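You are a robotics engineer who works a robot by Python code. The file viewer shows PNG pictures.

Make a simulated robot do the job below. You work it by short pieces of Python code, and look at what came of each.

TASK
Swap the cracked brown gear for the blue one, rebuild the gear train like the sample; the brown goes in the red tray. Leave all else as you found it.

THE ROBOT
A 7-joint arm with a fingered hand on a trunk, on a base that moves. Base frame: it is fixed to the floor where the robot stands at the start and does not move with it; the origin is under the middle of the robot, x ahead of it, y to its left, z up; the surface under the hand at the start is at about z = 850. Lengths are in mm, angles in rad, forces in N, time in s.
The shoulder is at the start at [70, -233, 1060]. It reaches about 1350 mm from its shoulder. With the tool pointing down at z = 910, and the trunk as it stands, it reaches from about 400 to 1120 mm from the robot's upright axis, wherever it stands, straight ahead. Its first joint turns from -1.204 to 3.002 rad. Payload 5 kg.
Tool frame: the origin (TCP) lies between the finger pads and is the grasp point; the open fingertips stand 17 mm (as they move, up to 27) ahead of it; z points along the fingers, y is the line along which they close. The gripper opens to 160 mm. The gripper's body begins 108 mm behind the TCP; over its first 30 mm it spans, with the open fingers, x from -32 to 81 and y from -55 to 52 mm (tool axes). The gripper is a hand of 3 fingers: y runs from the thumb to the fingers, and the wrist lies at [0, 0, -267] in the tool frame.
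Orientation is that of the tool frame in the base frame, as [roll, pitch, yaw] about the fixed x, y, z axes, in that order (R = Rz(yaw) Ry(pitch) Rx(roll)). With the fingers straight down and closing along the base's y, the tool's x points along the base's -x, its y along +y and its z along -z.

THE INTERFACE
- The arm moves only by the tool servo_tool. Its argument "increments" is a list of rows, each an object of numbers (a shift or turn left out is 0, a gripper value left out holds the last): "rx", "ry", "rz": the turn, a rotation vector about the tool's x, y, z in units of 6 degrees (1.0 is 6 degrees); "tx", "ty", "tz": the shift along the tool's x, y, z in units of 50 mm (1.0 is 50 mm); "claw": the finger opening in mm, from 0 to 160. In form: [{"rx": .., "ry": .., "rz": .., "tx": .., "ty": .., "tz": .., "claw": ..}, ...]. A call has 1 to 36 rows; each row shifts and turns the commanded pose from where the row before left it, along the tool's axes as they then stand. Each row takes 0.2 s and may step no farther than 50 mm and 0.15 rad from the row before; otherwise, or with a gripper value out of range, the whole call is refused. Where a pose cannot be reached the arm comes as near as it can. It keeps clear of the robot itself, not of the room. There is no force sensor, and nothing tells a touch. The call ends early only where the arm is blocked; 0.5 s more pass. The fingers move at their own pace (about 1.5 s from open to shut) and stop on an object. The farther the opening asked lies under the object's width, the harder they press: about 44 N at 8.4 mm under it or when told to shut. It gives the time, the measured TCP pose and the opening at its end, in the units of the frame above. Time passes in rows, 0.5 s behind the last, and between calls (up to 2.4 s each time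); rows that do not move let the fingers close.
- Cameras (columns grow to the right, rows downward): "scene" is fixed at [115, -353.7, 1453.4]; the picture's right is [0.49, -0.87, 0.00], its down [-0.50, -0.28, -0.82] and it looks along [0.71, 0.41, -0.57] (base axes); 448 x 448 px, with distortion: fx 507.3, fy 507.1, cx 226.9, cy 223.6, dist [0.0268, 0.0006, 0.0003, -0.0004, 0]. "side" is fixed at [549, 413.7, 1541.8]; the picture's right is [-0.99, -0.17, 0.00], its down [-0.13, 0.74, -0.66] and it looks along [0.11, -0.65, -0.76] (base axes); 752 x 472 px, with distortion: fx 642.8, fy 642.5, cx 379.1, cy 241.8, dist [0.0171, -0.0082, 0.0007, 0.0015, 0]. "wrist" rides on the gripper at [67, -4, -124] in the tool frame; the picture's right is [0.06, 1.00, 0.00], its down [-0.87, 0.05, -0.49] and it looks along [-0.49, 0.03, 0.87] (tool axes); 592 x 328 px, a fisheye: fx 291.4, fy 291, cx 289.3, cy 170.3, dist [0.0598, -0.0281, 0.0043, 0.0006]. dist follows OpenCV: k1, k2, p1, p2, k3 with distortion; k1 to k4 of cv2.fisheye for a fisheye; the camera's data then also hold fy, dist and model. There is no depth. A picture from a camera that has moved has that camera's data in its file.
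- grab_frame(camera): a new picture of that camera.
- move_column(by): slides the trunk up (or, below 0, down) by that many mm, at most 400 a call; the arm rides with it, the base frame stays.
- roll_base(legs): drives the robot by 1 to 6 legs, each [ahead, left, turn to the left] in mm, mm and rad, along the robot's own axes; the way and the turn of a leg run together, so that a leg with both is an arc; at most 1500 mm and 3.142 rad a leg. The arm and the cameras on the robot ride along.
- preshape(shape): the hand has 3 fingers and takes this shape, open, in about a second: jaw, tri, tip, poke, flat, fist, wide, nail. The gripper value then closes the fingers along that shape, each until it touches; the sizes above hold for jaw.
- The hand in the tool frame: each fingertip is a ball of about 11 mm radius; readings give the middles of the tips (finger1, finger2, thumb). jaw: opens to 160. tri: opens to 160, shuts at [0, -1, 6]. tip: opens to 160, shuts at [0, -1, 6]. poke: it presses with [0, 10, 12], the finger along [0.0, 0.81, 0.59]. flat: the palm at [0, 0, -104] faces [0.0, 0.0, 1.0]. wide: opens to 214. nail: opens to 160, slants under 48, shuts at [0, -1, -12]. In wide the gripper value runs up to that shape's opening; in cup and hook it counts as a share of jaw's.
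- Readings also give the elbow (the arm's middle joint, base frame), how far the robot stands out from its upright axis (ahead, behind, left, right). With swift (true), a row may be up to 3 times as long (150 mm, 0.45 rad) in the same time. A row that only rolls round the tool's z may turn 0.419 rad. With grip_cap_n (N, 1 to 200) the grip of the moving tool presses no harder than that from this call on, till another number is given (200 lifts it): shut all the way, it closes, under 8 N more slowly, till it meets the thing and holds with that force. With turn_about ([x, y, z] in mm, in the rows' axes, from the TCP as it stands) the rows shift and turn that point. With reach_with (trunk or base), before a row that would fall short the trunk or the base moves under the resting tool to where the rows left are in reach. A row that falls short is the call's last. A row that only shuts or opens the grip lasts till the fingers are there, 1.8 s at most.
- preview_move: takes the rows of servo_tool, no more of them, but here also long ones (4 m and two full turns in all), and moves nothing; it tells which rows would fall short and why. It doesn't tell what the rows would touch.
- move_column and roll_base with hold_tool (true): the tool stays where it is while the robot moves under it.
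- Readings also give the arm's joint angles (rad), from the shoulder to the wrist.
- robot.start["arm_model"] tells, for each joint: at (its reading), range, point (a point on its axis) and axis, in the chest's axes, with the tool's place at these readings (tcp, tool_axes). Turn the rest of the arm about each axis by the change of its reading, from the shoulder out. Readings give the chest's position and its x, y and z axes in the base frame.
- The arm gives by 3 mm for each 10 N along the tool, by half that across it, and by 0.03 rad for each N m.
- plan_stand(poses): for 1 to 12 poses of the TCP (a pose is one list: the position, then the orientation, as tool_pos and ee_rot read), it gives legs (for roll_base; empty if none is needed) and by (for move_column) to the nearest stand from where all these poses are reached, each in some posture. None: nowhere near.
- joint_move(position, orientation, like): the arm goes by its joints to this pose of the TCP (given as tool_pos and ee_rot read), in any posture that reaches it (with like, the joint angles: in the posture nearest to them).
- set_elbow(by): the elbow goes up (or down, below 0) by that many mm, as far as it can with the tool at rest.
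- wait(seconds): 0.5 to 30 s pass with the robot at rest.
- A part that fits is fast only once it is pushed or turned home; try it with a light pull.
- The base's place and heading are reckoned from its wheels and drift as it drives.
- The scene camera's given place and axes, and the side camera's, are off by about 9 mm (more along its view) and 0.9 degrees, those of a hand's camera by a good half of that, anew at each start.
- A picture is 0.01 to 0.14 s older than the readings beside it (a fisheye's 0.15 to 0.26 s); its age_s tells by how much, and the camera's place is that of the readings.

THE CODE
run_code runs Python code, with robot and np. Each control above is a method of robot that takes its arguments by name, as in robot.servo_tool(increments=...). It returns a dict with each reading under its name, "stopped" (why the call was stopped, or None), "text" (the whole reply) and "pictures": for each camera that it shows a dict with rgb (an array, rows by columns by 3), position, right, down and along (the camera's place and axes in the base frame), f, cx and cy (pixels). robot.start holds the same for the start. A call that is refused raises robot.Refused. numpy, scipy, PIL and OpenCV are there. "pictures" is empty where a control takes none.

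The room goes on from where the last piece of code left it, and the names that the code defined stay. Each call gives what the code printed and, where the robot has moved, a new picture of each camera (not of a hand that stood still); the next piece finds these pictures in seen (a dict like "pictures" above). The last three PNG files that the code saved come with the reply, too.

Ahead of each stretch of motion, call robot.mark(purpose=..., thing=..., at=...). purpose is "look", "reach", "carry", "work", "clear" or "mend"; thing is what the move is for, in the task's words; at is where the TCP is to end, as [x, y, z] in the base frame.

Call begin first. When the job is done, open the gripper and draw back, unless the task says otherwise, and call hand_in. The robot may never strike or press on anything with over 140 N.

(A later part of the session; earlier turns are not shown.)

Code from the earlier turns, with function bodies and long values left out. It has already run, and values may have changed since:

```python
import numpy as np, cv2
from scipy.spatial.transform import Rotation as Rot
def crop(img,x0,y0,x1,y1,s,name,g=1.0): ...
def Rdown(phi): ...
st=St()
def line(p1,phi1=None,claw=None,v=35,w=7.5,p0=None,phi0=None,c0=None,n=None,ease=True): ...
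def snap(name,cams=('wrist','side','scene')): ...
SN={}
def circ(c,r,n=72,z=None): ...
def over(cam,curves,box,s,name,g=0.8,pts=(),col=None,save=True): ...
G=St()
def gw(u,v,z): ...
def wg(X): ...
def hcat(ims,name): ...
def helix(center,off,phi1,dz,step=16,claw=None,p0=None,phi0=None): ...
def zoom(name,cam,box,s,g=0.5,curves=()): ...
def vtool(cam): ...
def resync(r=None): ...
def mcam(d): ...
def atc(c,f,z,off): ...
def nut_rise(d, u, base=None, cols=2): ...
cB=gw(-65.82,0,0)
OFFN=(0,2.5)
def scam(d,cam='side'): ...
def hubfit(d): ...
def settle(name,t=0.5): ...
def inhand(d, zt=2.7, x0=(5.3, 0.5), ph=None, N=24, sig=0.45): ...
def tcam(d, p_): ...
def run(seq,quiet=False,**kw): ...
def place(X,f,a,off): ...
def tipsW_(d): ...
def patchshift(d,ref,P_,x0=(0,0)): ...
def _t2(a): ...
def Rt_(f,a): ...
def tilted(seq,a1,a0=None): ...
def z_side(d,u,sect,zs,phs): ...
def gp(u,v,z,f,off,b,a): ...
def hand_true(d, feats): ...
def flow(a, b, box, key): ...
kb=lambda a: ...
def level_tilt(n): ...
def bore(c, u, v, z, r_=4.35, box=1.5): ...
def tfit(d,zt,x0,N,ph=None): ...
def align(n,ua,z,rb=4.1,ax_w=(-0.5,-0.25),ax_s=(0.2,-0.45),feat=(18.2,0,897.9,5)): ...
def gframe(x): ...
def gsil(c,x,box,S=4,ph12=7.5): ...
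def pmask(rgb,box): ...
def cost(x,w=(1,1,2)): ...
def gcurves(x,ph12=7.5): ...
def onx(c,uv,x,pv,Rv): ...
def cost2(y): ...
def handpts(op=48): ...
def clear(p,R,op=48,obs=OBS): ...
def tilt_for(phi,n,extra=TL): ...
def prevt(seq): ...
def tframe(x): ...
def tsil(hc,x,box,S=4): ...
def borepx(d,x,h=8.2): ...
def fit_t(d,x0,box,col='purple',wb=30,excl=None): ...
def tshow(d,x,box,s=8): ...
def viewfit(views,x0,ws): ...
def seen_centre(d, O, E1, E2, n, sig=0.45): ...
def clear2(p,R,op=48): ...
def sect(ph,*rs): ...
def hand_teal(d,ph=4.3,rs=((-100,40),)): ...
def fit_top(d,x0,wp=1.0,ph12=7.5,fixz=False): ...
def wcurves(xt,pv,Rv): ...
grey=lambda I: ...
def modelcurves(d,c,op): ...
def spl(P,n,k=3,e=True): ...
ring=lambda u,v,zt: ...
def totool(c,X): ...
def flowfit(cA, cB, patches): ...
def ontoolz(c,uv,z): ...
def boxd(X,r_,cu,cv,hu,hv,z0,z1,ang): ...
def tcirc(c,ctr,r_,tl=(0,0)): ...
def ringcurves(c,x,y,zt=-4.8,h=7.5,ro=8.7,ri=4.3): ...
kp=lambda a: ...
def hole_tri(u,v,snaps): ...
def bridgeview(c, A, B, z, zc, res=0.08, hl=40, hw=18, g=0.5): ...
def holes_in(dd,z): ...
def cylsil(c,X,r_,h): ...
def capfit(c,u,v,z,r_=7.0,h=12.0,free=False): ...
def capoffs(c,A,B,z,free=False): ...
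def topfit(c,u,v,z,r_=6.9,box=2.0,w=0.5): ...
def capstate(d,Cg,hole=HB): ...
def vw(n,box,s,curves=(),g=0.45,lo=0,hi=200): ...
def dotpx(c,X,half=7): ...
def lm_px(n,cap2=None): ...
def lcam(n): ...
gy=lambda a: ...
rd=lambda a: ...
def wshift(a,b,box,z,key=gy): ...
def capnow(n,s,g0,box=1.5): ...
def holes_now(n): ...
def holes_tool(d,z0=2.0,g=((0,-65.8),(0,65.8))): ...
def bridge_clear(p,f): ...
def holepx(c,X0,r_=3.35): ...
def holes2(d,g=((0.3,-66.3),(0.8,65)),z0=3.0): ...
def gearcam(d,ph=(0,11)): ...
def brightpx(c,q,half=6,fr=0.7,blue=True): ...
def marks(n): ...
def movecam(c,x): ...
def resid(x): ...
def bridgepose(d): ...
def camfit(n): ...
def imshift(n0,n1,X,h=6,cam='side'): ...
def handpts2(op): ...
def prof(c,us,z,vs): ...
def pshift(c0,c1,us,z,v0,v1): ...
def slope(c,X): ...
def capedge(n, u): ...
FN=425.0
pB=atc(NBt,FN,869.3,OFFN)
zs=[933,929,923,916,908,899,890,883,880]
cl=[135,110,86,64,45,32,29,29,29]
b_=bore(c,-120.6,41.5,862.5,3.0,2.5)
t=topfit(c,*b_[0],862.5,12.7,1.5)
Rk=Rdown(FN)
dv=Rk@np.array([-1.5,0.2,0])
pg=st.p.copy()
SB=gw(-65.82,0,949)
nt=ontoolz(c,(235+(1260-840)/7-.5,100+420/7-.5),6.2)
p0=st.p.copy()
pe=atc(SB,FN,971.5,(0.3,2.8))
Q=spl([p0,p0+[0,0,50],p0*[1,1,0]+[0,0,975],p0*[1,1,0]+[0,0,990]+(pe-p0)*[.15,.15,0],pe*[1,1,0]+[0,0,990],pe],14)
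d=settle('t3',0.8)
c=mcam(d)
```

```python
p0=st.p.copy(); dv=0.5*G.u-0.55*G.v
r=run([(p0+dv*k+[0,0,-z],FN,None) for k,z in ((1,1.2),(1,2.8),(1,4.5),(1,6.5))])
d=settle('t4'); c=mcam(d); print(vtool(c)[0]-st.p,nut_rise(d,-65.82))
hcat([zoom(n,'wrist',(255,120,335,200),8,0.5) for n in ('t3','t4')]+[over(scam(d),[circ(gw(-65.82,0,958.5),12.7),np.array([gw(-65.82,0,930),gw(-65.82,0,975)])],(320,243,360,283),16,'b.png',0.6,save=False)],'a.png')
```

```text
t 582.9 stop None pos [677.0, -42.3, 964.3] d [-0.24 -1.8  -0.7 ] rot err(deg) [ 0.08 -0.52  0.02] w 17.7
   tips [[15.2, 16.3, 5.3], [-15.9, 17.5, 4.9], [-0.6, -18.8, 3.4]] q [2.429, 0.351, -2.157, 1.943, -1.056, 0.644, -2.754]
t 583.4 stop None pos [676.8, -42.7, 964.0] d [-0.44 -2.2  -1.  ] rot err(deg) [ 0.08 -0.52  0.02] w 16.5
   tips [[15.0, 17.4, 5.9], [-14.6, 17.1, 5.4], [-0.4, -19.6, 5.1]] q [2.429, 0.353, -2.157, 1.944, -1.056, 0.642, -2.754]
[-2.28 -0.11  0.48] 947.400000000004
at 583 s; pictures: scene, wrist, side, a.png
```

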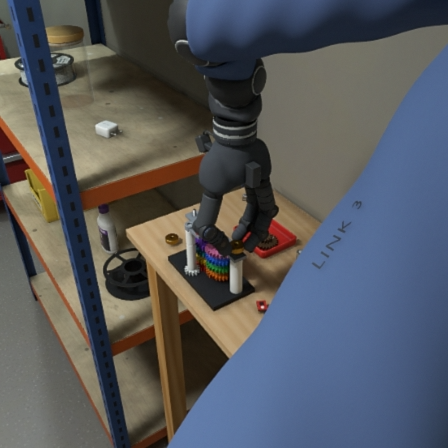

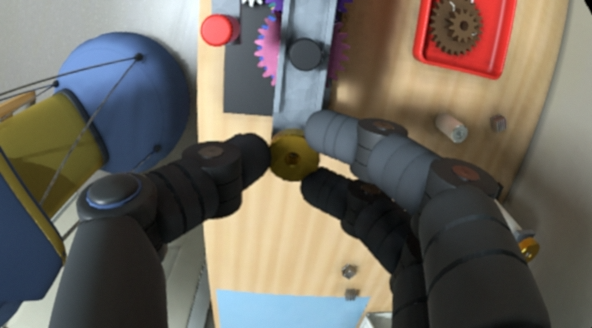

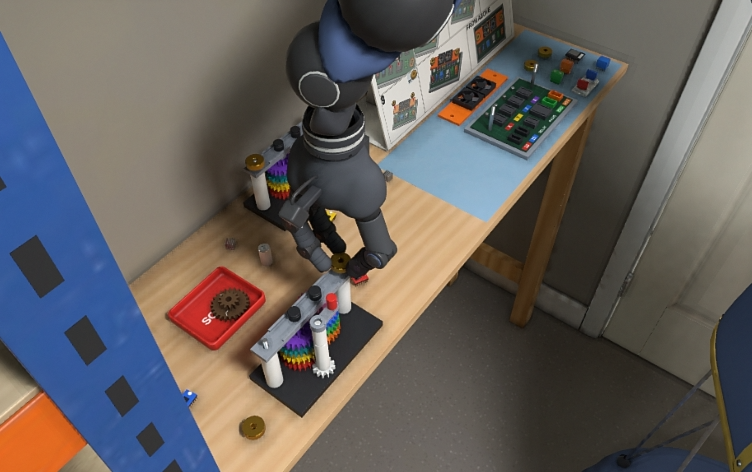

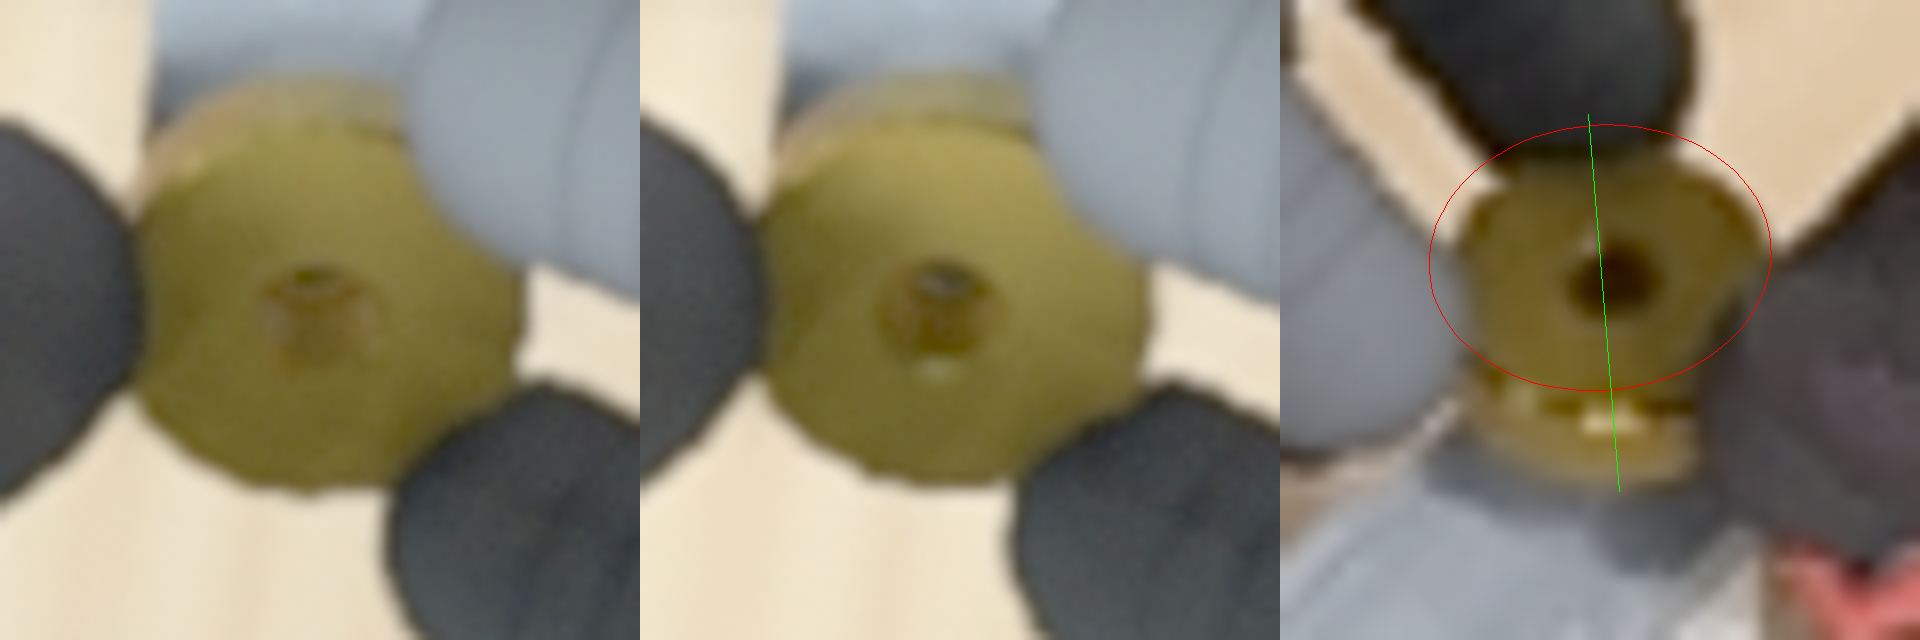

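```python
p0=st.p.copy(); dv=0.6*G.v
r=run([(p0+dv*k+[0,0,-z],FN,None) for k,z in ((0.7,1.5),(1,3.2),(1,4.6))])
d=settle('t5'); c=mcam(d); print(vtool(c)[0]-st.p,nut_rise(d,-65.82))
print([(n,round(nut_rise(SN[n],-65.82),1)) for n in ('s0','b0','b1','b2','b3','b4','b5','b6','b7','b9','b10')])
hcat([zoom(n,'wrist',(255,120,335,200),8,0.5) for n in ('t4','t5')]+[over(scam(d),[circ(gw(-65.82,0,952.5),12.7),np.array([gw(-65.82,0,930),gw(-65.82,0,975)])],(320,243,360,283),16,'b.png',0.6,save=False)],'a.png')
hcat([zoom(n,'side',(320,245,362,290),11,0.6) for n in ('s0','b7','b10','t5')],'b.png')
```

```text
t 584.5 stop None pos [676.0, -41.5, 961.6] d [-0.74 -1.3   1.2 ] rot err(deg) [ 0.08 -0.52  0.02] w 16.6
   tips [[15.0, 17.4, 5.9], [-15.0, 18.5, 5.9], [-0.4, -19.6, 5.1]] q [2.424, 0.353, -2.157, 1.946, -1.054, 0.637, -2.751]
t 585.0 stop None pos [676.1, -41.7, 961.4] d [-0.64 -1.5   1.  ] rot err(deg) [ 0.08 -0.52  0.02] w 16.8
   tips [[15.0, 17.7, 5.4], [-15.0, 18.5, 5.9], [-0.4, -19.6, 5.1]] q [2.424, 0.353, -2.157, 1.946, -1.054, 0.637, -2.751]
[-0.45  0.27  1.62] 944.1000000000032
[('s0', np.float64(940.5)), ('b0', np.float64(940.5)), ('b1', np.float64(941.6)), ('b2', np.float64(942.2)), ('b3', np.float64(943.1)), ('b4', np.float64(944.0)), ('b5', np.float64(943.8)), ('b6', np.float64(943.8)), ('b7', np.float64(943.7)), ('b9', np.float64(943.9)), ('b10', np.float64(943.7))]
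at 585 s; pictures: scene, wrist, side, a.png, b.png
```

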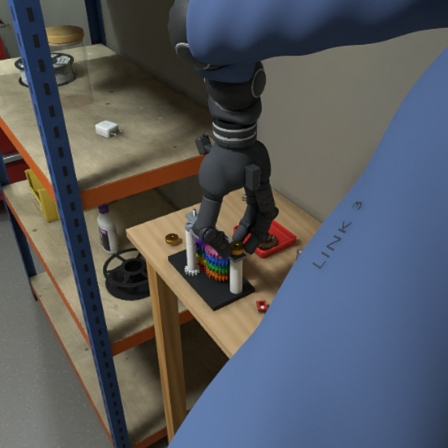

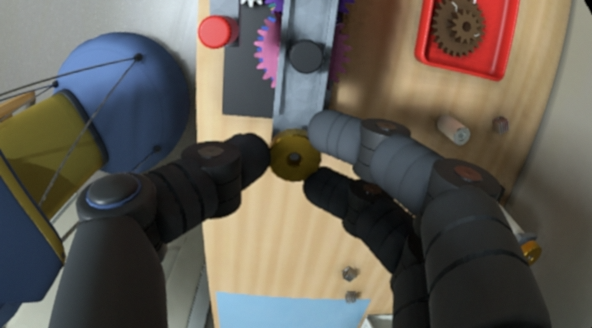

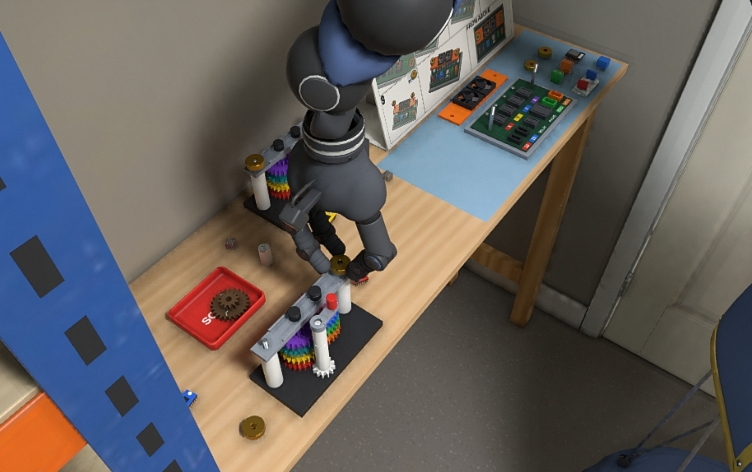

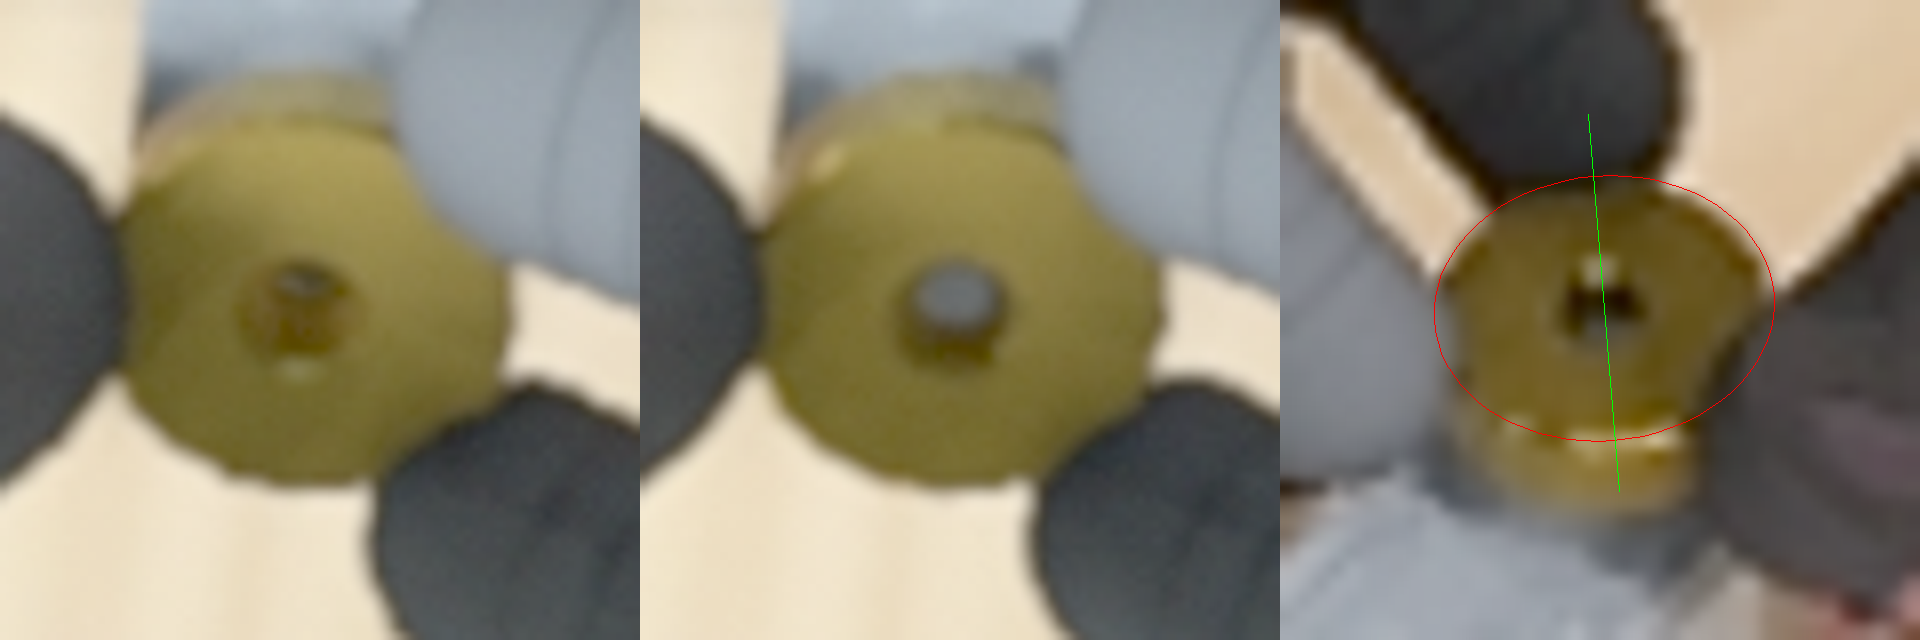

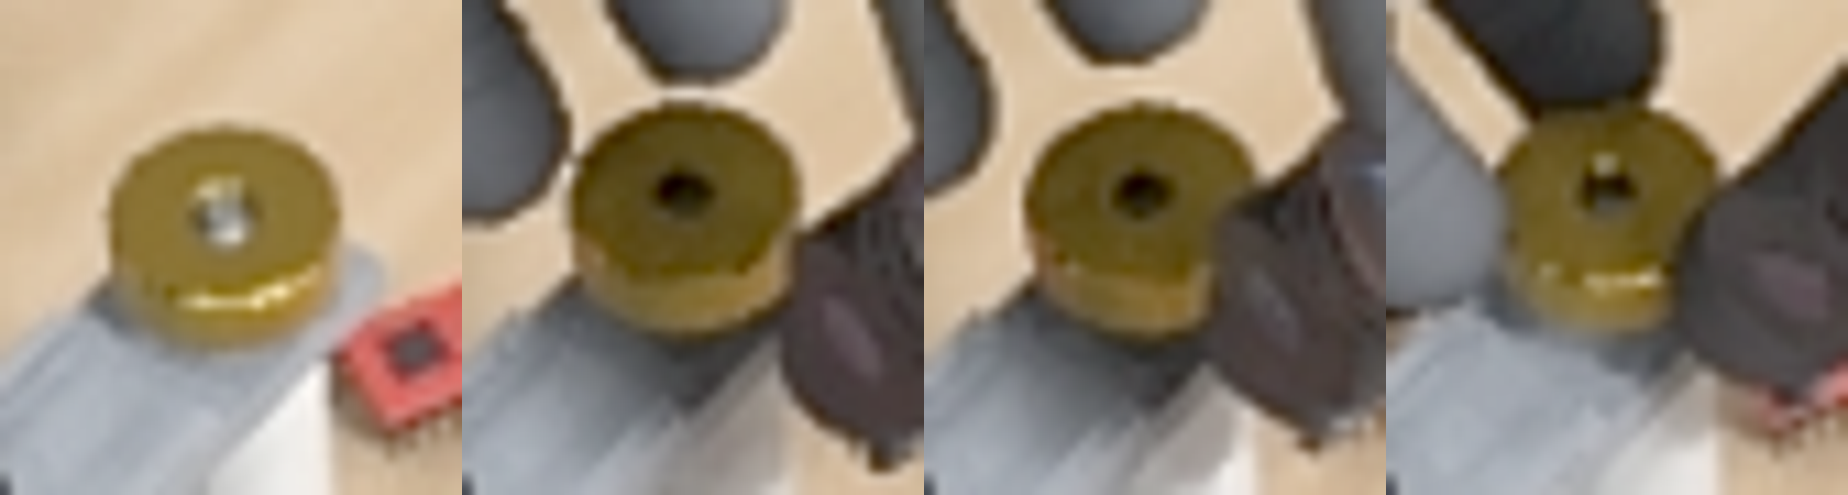

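```python
cBn=st.p+Rdown(FN)@np.array([0,3.0,0]); print(wg(cBn))
robot.mark(purpose='work',thing='near brass nut of the gearbox (screw it down)',at=[float(cB[0]),float(cB[1]),960])
cc=(cBn+cB)/2
r=run(helix(cc,(0,3.0),100,-0.3,step=11.9),swift=True)
d=settle('t6'); print(nut_rise(d,-65.82))
hcat([zoom(n,'wrist',(255,120,335,200),8,0.5) for n in ('t5','t6')]+[over(scam(d),[circ(gw(-65.82,0,951.6),12.7)],(320,243,360,283),16,'b.png',0.6,save=False)],'a.png')
```

```text
[-65.6   -0.18 960.4 ]
t 592.0 stop stopped in row 28: the arm was blocked; the commanded pose is now the measured one pos [652.4, -32.2, 957.6] d [-23.94   9.8   -2.5 ] rot err(deg) [ 2.69  1.27 65.01] w 15.9
   tips [[15.0, 17.7, 5.4], [-15.8, 11.6, 3.6], [-0.4, -19.6, 5.1]] q [2.292, 0.419, -1.957, 1.955, -1.234, 0.616, 1.775]
clock: 592.0
tool_pos: [652.4, -32.2, 957.6]
ee_rot: [3.127, -0.047, 2.88]
width: 15.9
shape: jaw
fingertips: [[15.0, 17.7, 5.4], [-15.8, 11.6, 3.6], [-0.4, -19.6, 5.1]]
joint angles: [2.292, 0.419, -1.957, 1.955, -1.234, 0.616, 1.775]
elbow: [477.1, -429.8, 1396.9]
joints allow a turn about the tool's z of: [1.222, -4.887]
trunk travel left (down, up): [-450.0, 490.0]
robot x, y, heading: [-1.9, -1.3, 0.002]
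stands out: [718.0, 280.0, 280.0, 520.0]
chest position: [4.6, -2.8, 1057.1]
chest axes: [[1.0, 0.0011, -0.0042], [-0.0011, 1.0, 0.0023], [0.0042, -0.0023, 1.0]]
stopped in row 28: the arm was blocked; the commanded pose is now the measured one
t 592.5 stop None pos [651.7, -29.6, 960.0] d [-24.64  12.4   -0.1 ] rot err(deg) [ 2.31  1.24 64.73] w 15.2
   tips [[15.0, 17.7, 5.4], [-15.8, 11.6, 3.6], [-0.4, -19.6, 5.1]] q [2.292, 0.417, -1.955, 1.957, -1.236, 0.613, 1.782]
963.4000000000076
at 593 s; pictures: scene, wrist, side, a.png
```

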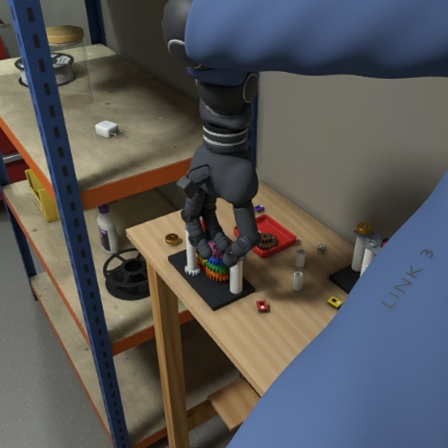

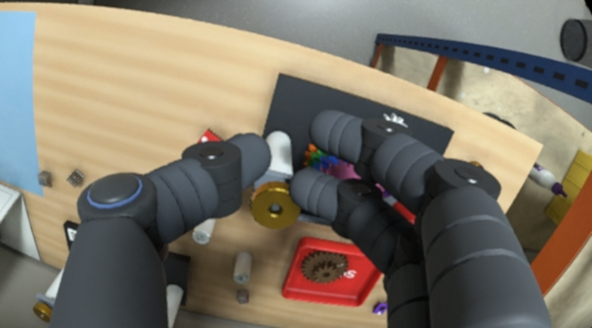

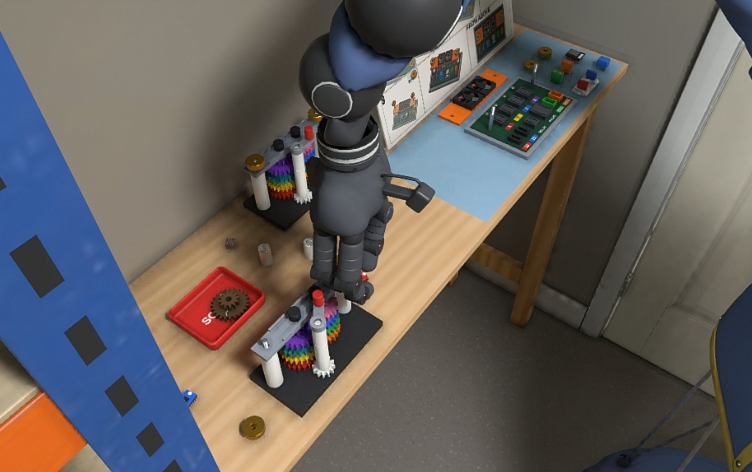

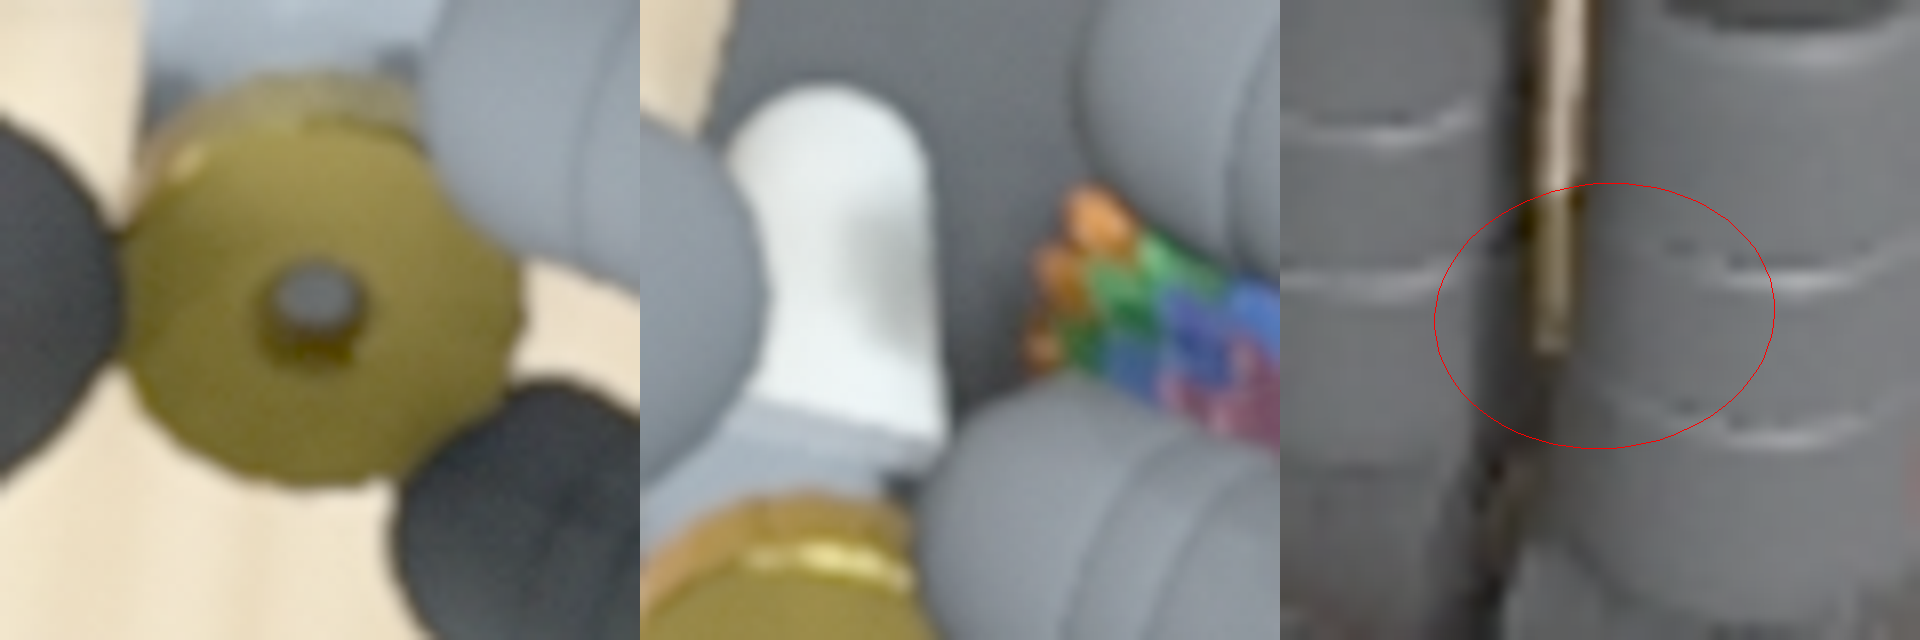

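```python
resync(); print(wg(st.p),st.phi,np.degrees(Rot.from_matrix(Rdown(st.phi).T@st.R).as_rotvec()))
d=SN['t6']
for nm,X in (('plate corner +u+v',gw(79.7,52.5,855)),('plate corner -u+v',gw(-79.7,52.5,855)),('plate +u-v',gw(79.7,-31.5,855)),('studA',gw(65.82,0,945)),('cap1',gw(18.2,0,944)),('hub',gw(17.6,36.7,957))): print(nm,imshift('t5','t6',X,6))
hcat([zoom(n,'side',(245,245,395,420),6,0.65) for n in ('t5','t6')],'a.png')
crop(d['wrist']['rgb'],180,60,460,280,7,'b.png',0.55)
hcat([zoom(n,'scene',(160,180,280,320),7,0.65) for n in ('t5','t6')],'c.png')
c=mcam(d); p,R=vtool(c); print(wg(p+np.array(d['r']['fingertips'])@R.T))
```

```text
[-67.52  29.95 960.  ] 164.72536610011167 [-0.61  2.41  0.01]
plate corner +u+v (array([ 0.01,  0.01,  1.  , -0.17]), np.float64(0.7))
plate corner -u+v (array([ 0.01, -0.  ,  1.  ,  0.08]), np.float64(0.8))
plate +u-v (array([ 0.03,  0.04,  1.  , -0.3 ]), np.float64(1.1))
studA (array([-0.04, -0.06,  0.99,  1.19]), np.float64(4.5))
cap1 (array([ 0.1 , -0.02,  0.99,  0.54]), np.float64(0.8))
hub (array([  0.02,  -0.13,   1.09, -15.9 ]), np.float64(4.0))
[[-52.55  48.58 954.85]
 [-52.37  17.13 955.27]
 [-86.01  26.04 954.03]]
at 593 s; pictures: a.png, b.png, c.png
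```

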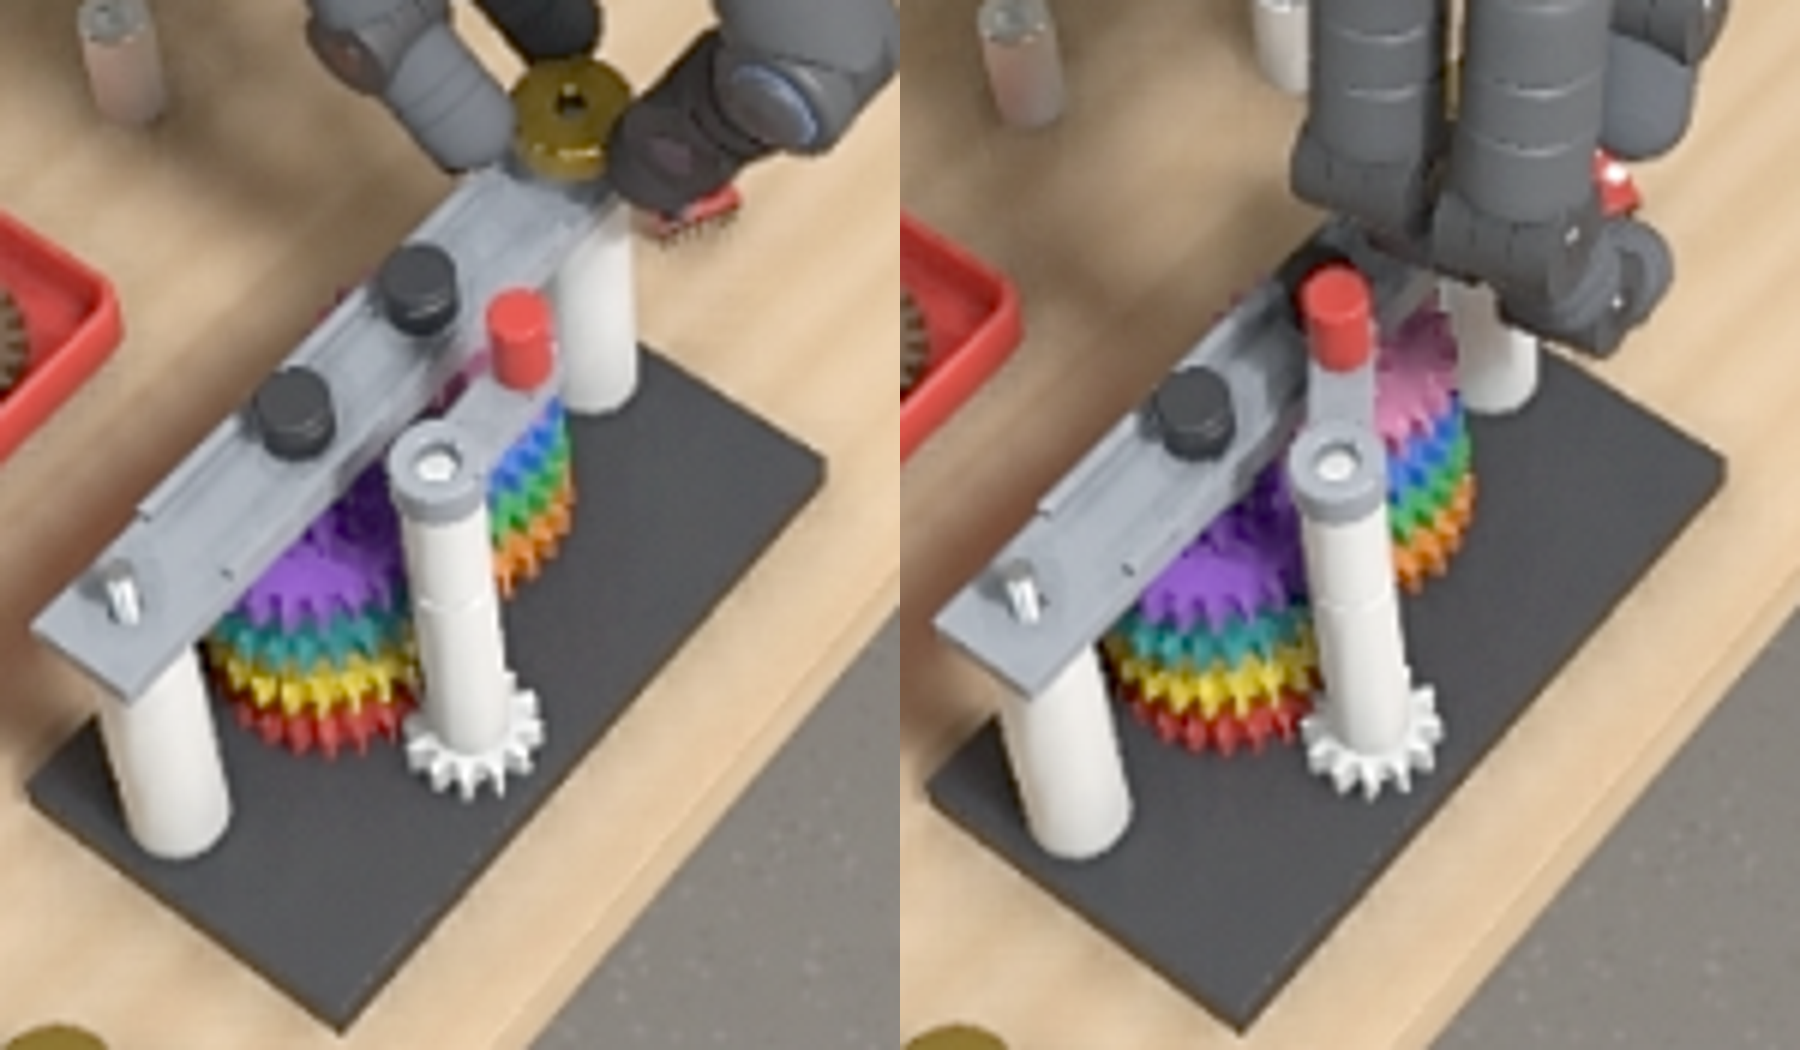

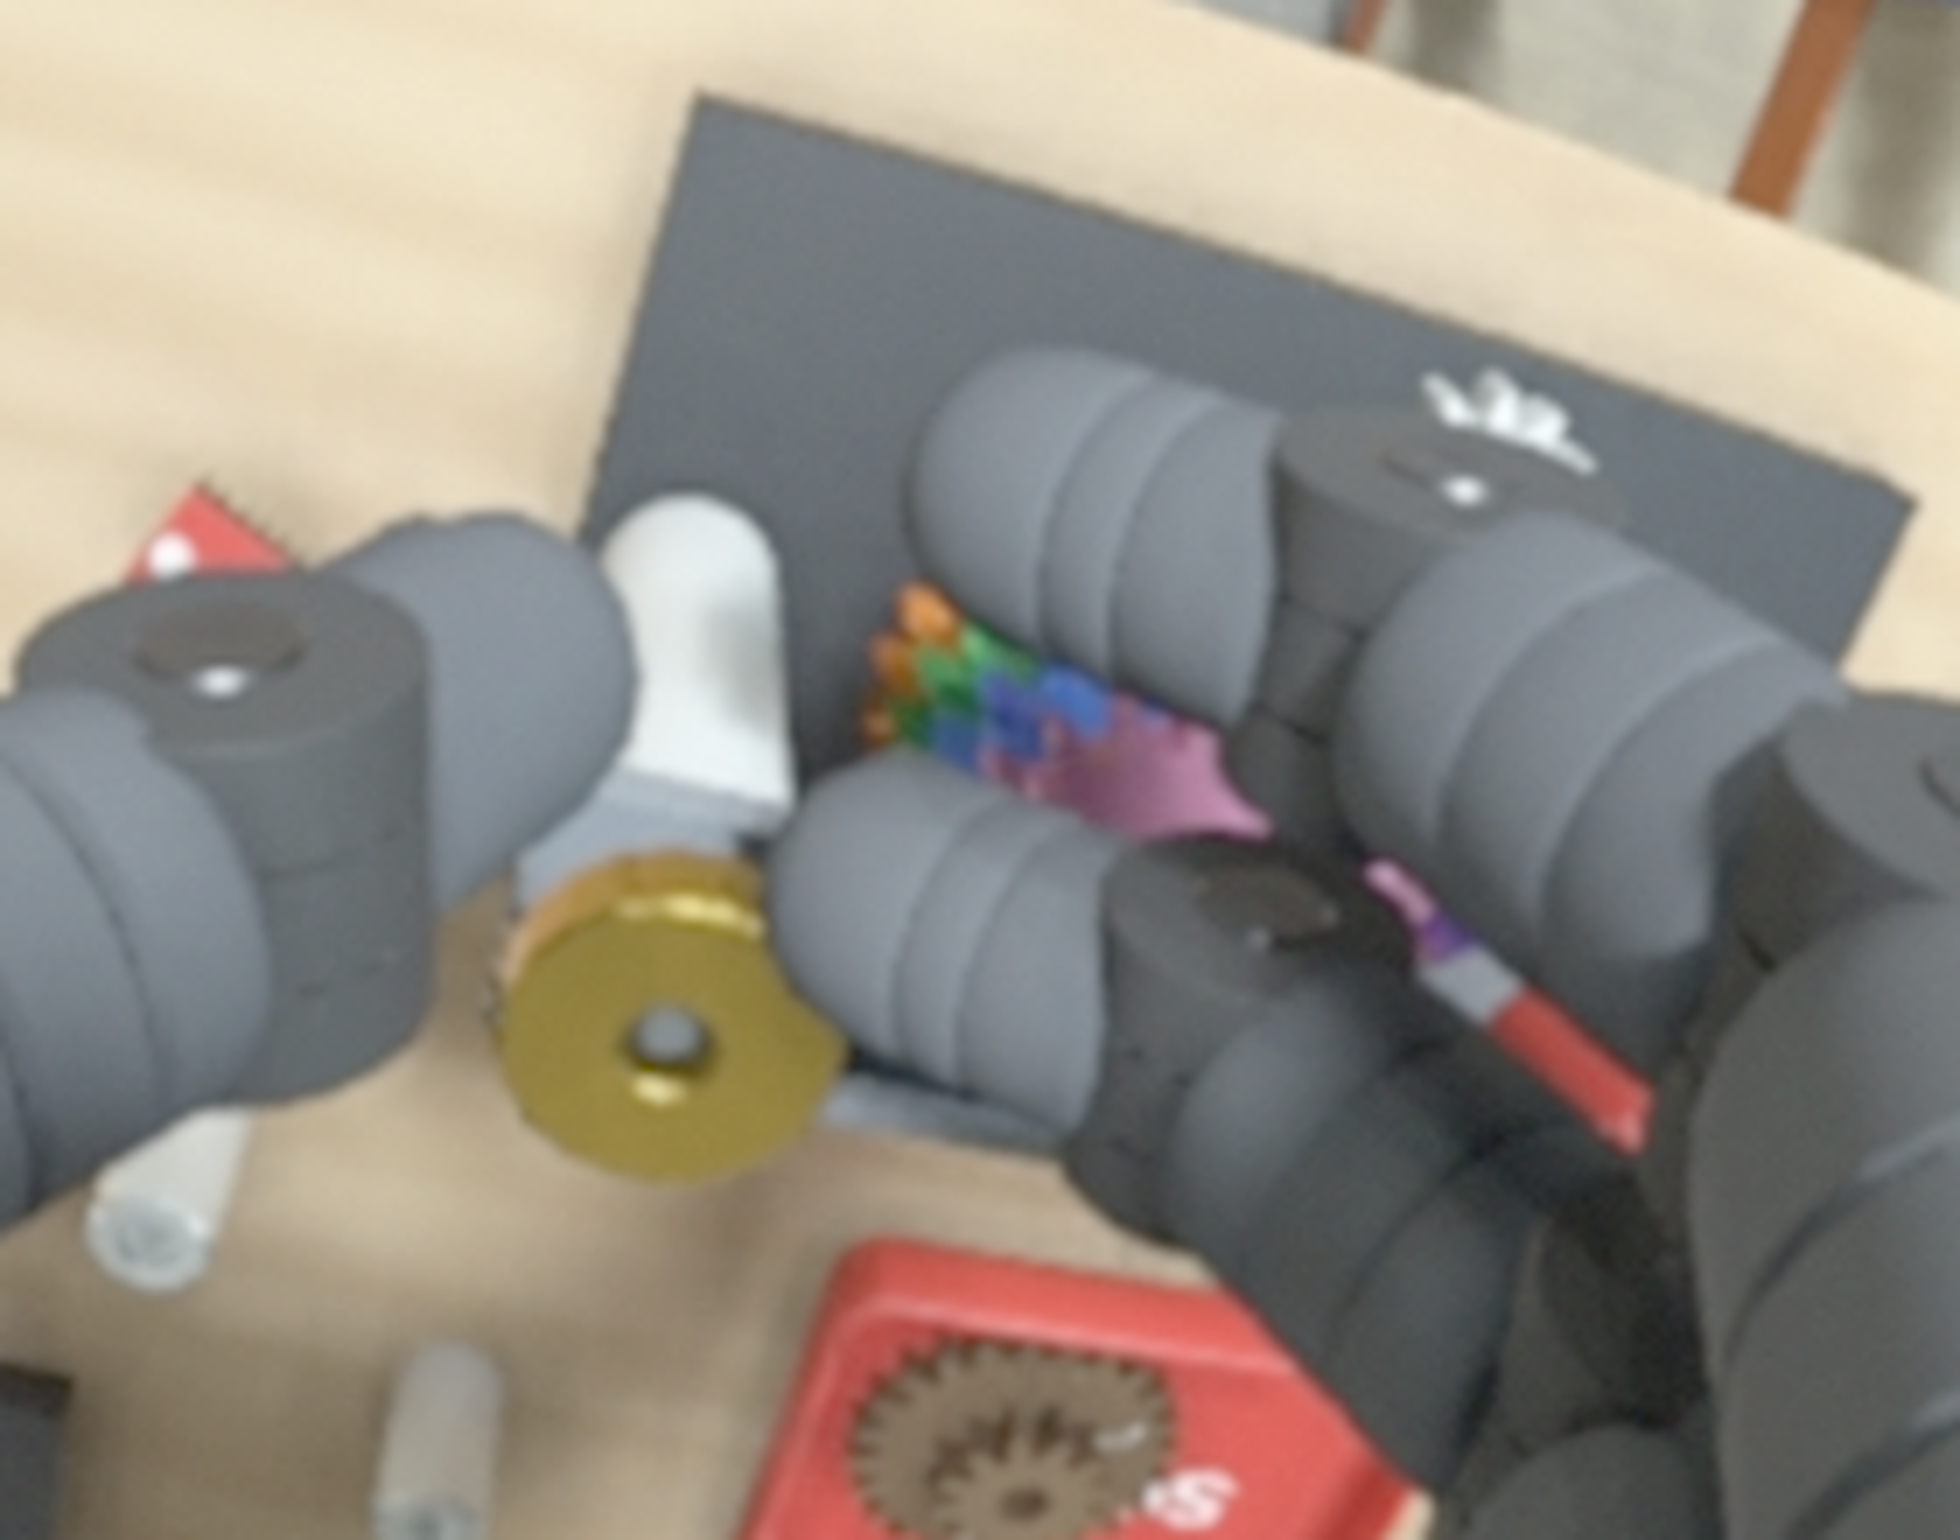

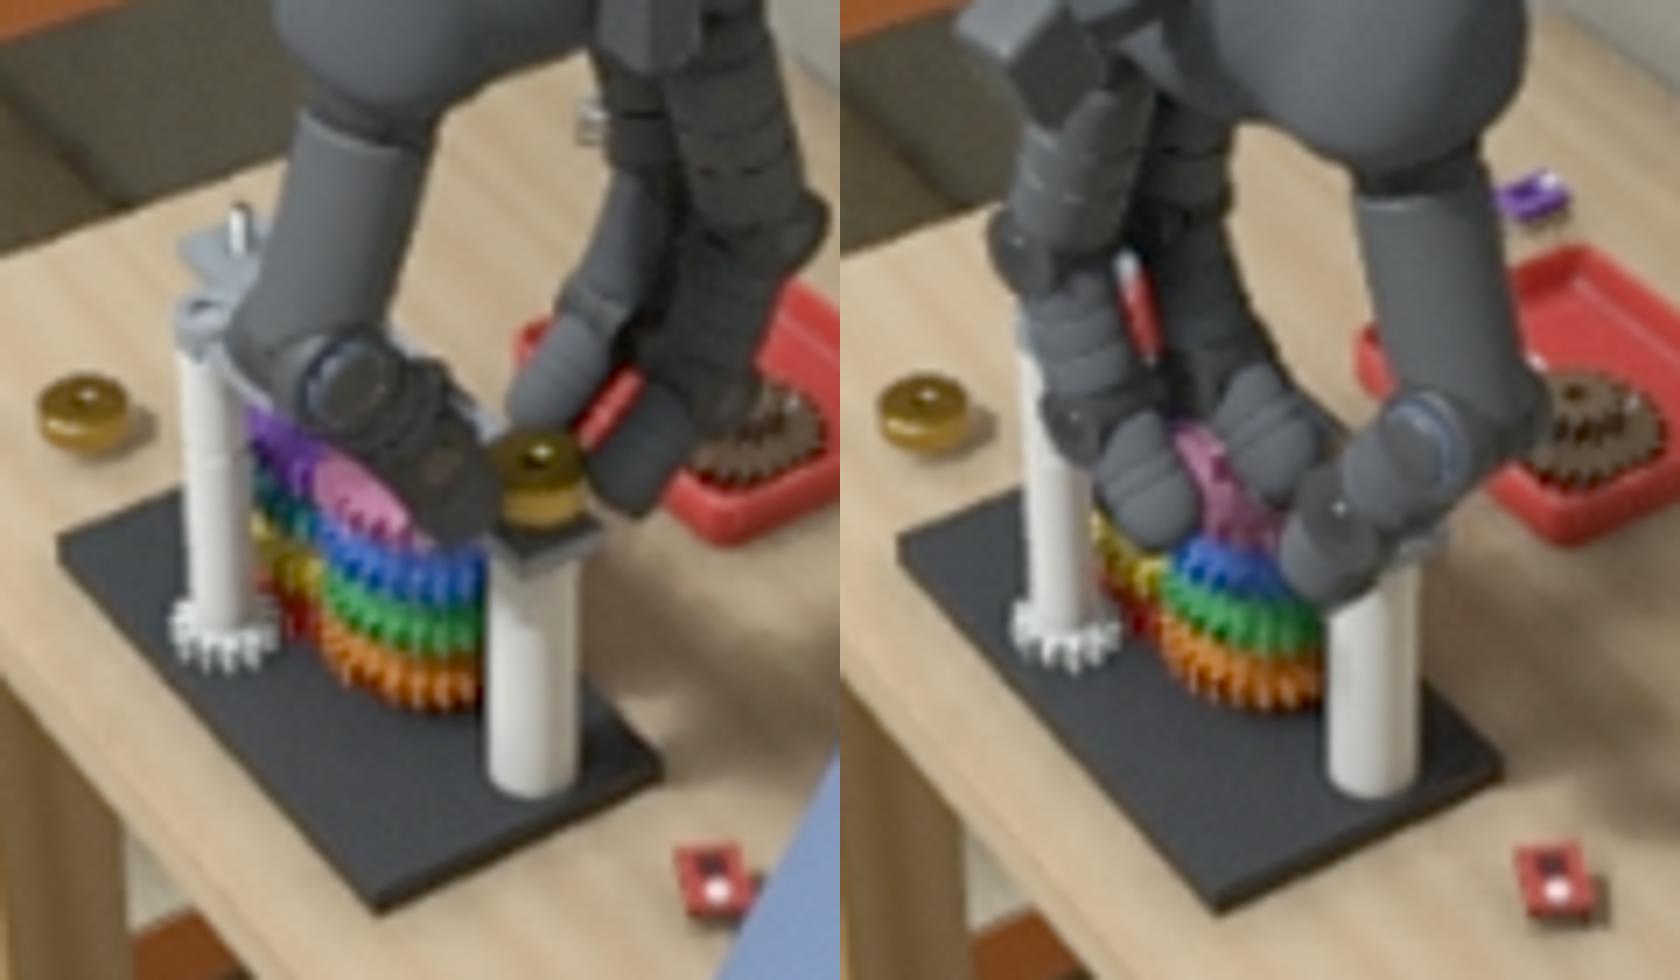

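```python
st.tilt=np.array([-0.61,2.41]); a0=st.tilt.copy(); p0=st.p.copy(); f0=st.phi
robot.mark(purpose='mend',thing='near brass nut of the gearbox (free the caught fingernail and come back over the nut)',at=[float(cB[0]),float(cB[1]),977])
r=run([(p0+[0,0,z],f0,None,a0) for z in (2.5,7,13,18)],grip_cap_n=200)
p1=st.p.copy()
if not r['stopped']:
    pe=atc(cB,f0,978,(0,3.2))
    seq=line(pe,f0,n=4); seq=tilted([(a,b,8) for a,b,_ in seq],0.)
    r=run(seq)
d=settle('t7'); c=mcam(d); print(vtool(c)[0]-st.p,nut_rise(d,-65.82))
over(c,[circ(gw(-65.82,0,951.8),12.7),circ(gw(-65.82,0,949),2.2)],(225,90,365,230),7,'a.png',0.55)
hcat([zoom(n,'side',(245,245,395,420),6,0.65) for n in ('t7',)],'b.png')
```

```text
t 594.4 stop None pos [651.7, -28.2, 977.6] d [ 0.   1.4 -0.4] rot err(deg) [-0.09 -0.03  0.1 ] w 16.5
   tips [[15.0, 17.7, 5.4], [-14.8, 17.8, 5.9], [-0.4, -19.6, 5.1]] q [2.311, 0.414, -1.943, 1.941, -1.257, 0.641, 1.766]
t 595.6 stop None pos [677.8, -44.9, 978.5] d [-0.6 -0.2  0.5] rot err(deg) [ 0.51 -0.02  0.29] w 7.8
   tips [[15.3, 13.8, 6.1], [-16.0, 13.9, 5.7], [-0.2, -16.1, 4.1]] q [2.365, 0.396, -2.046, 1.916, -1.192, 0.632, 1.731]
t 596.1 stop None pos [677.6, -44.7, 978.6] d [-0.8  0.   0.6] rot err(deg) [ 0.48 -0.13  0.29] w 8.5
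   tips [[15.5, 13.6, 7.2], [-15.3, 14.6, 6.8], [-0.1, -15.9, 4.6]] q [2.365, 0.396, -2.046, 1.918, -1.192, 0.63, 1.733]
[-1.38 -0.75  0.56] 936.6000000000015
at 596 s; pictures: scene, wrist, side, a.png, b.png
```

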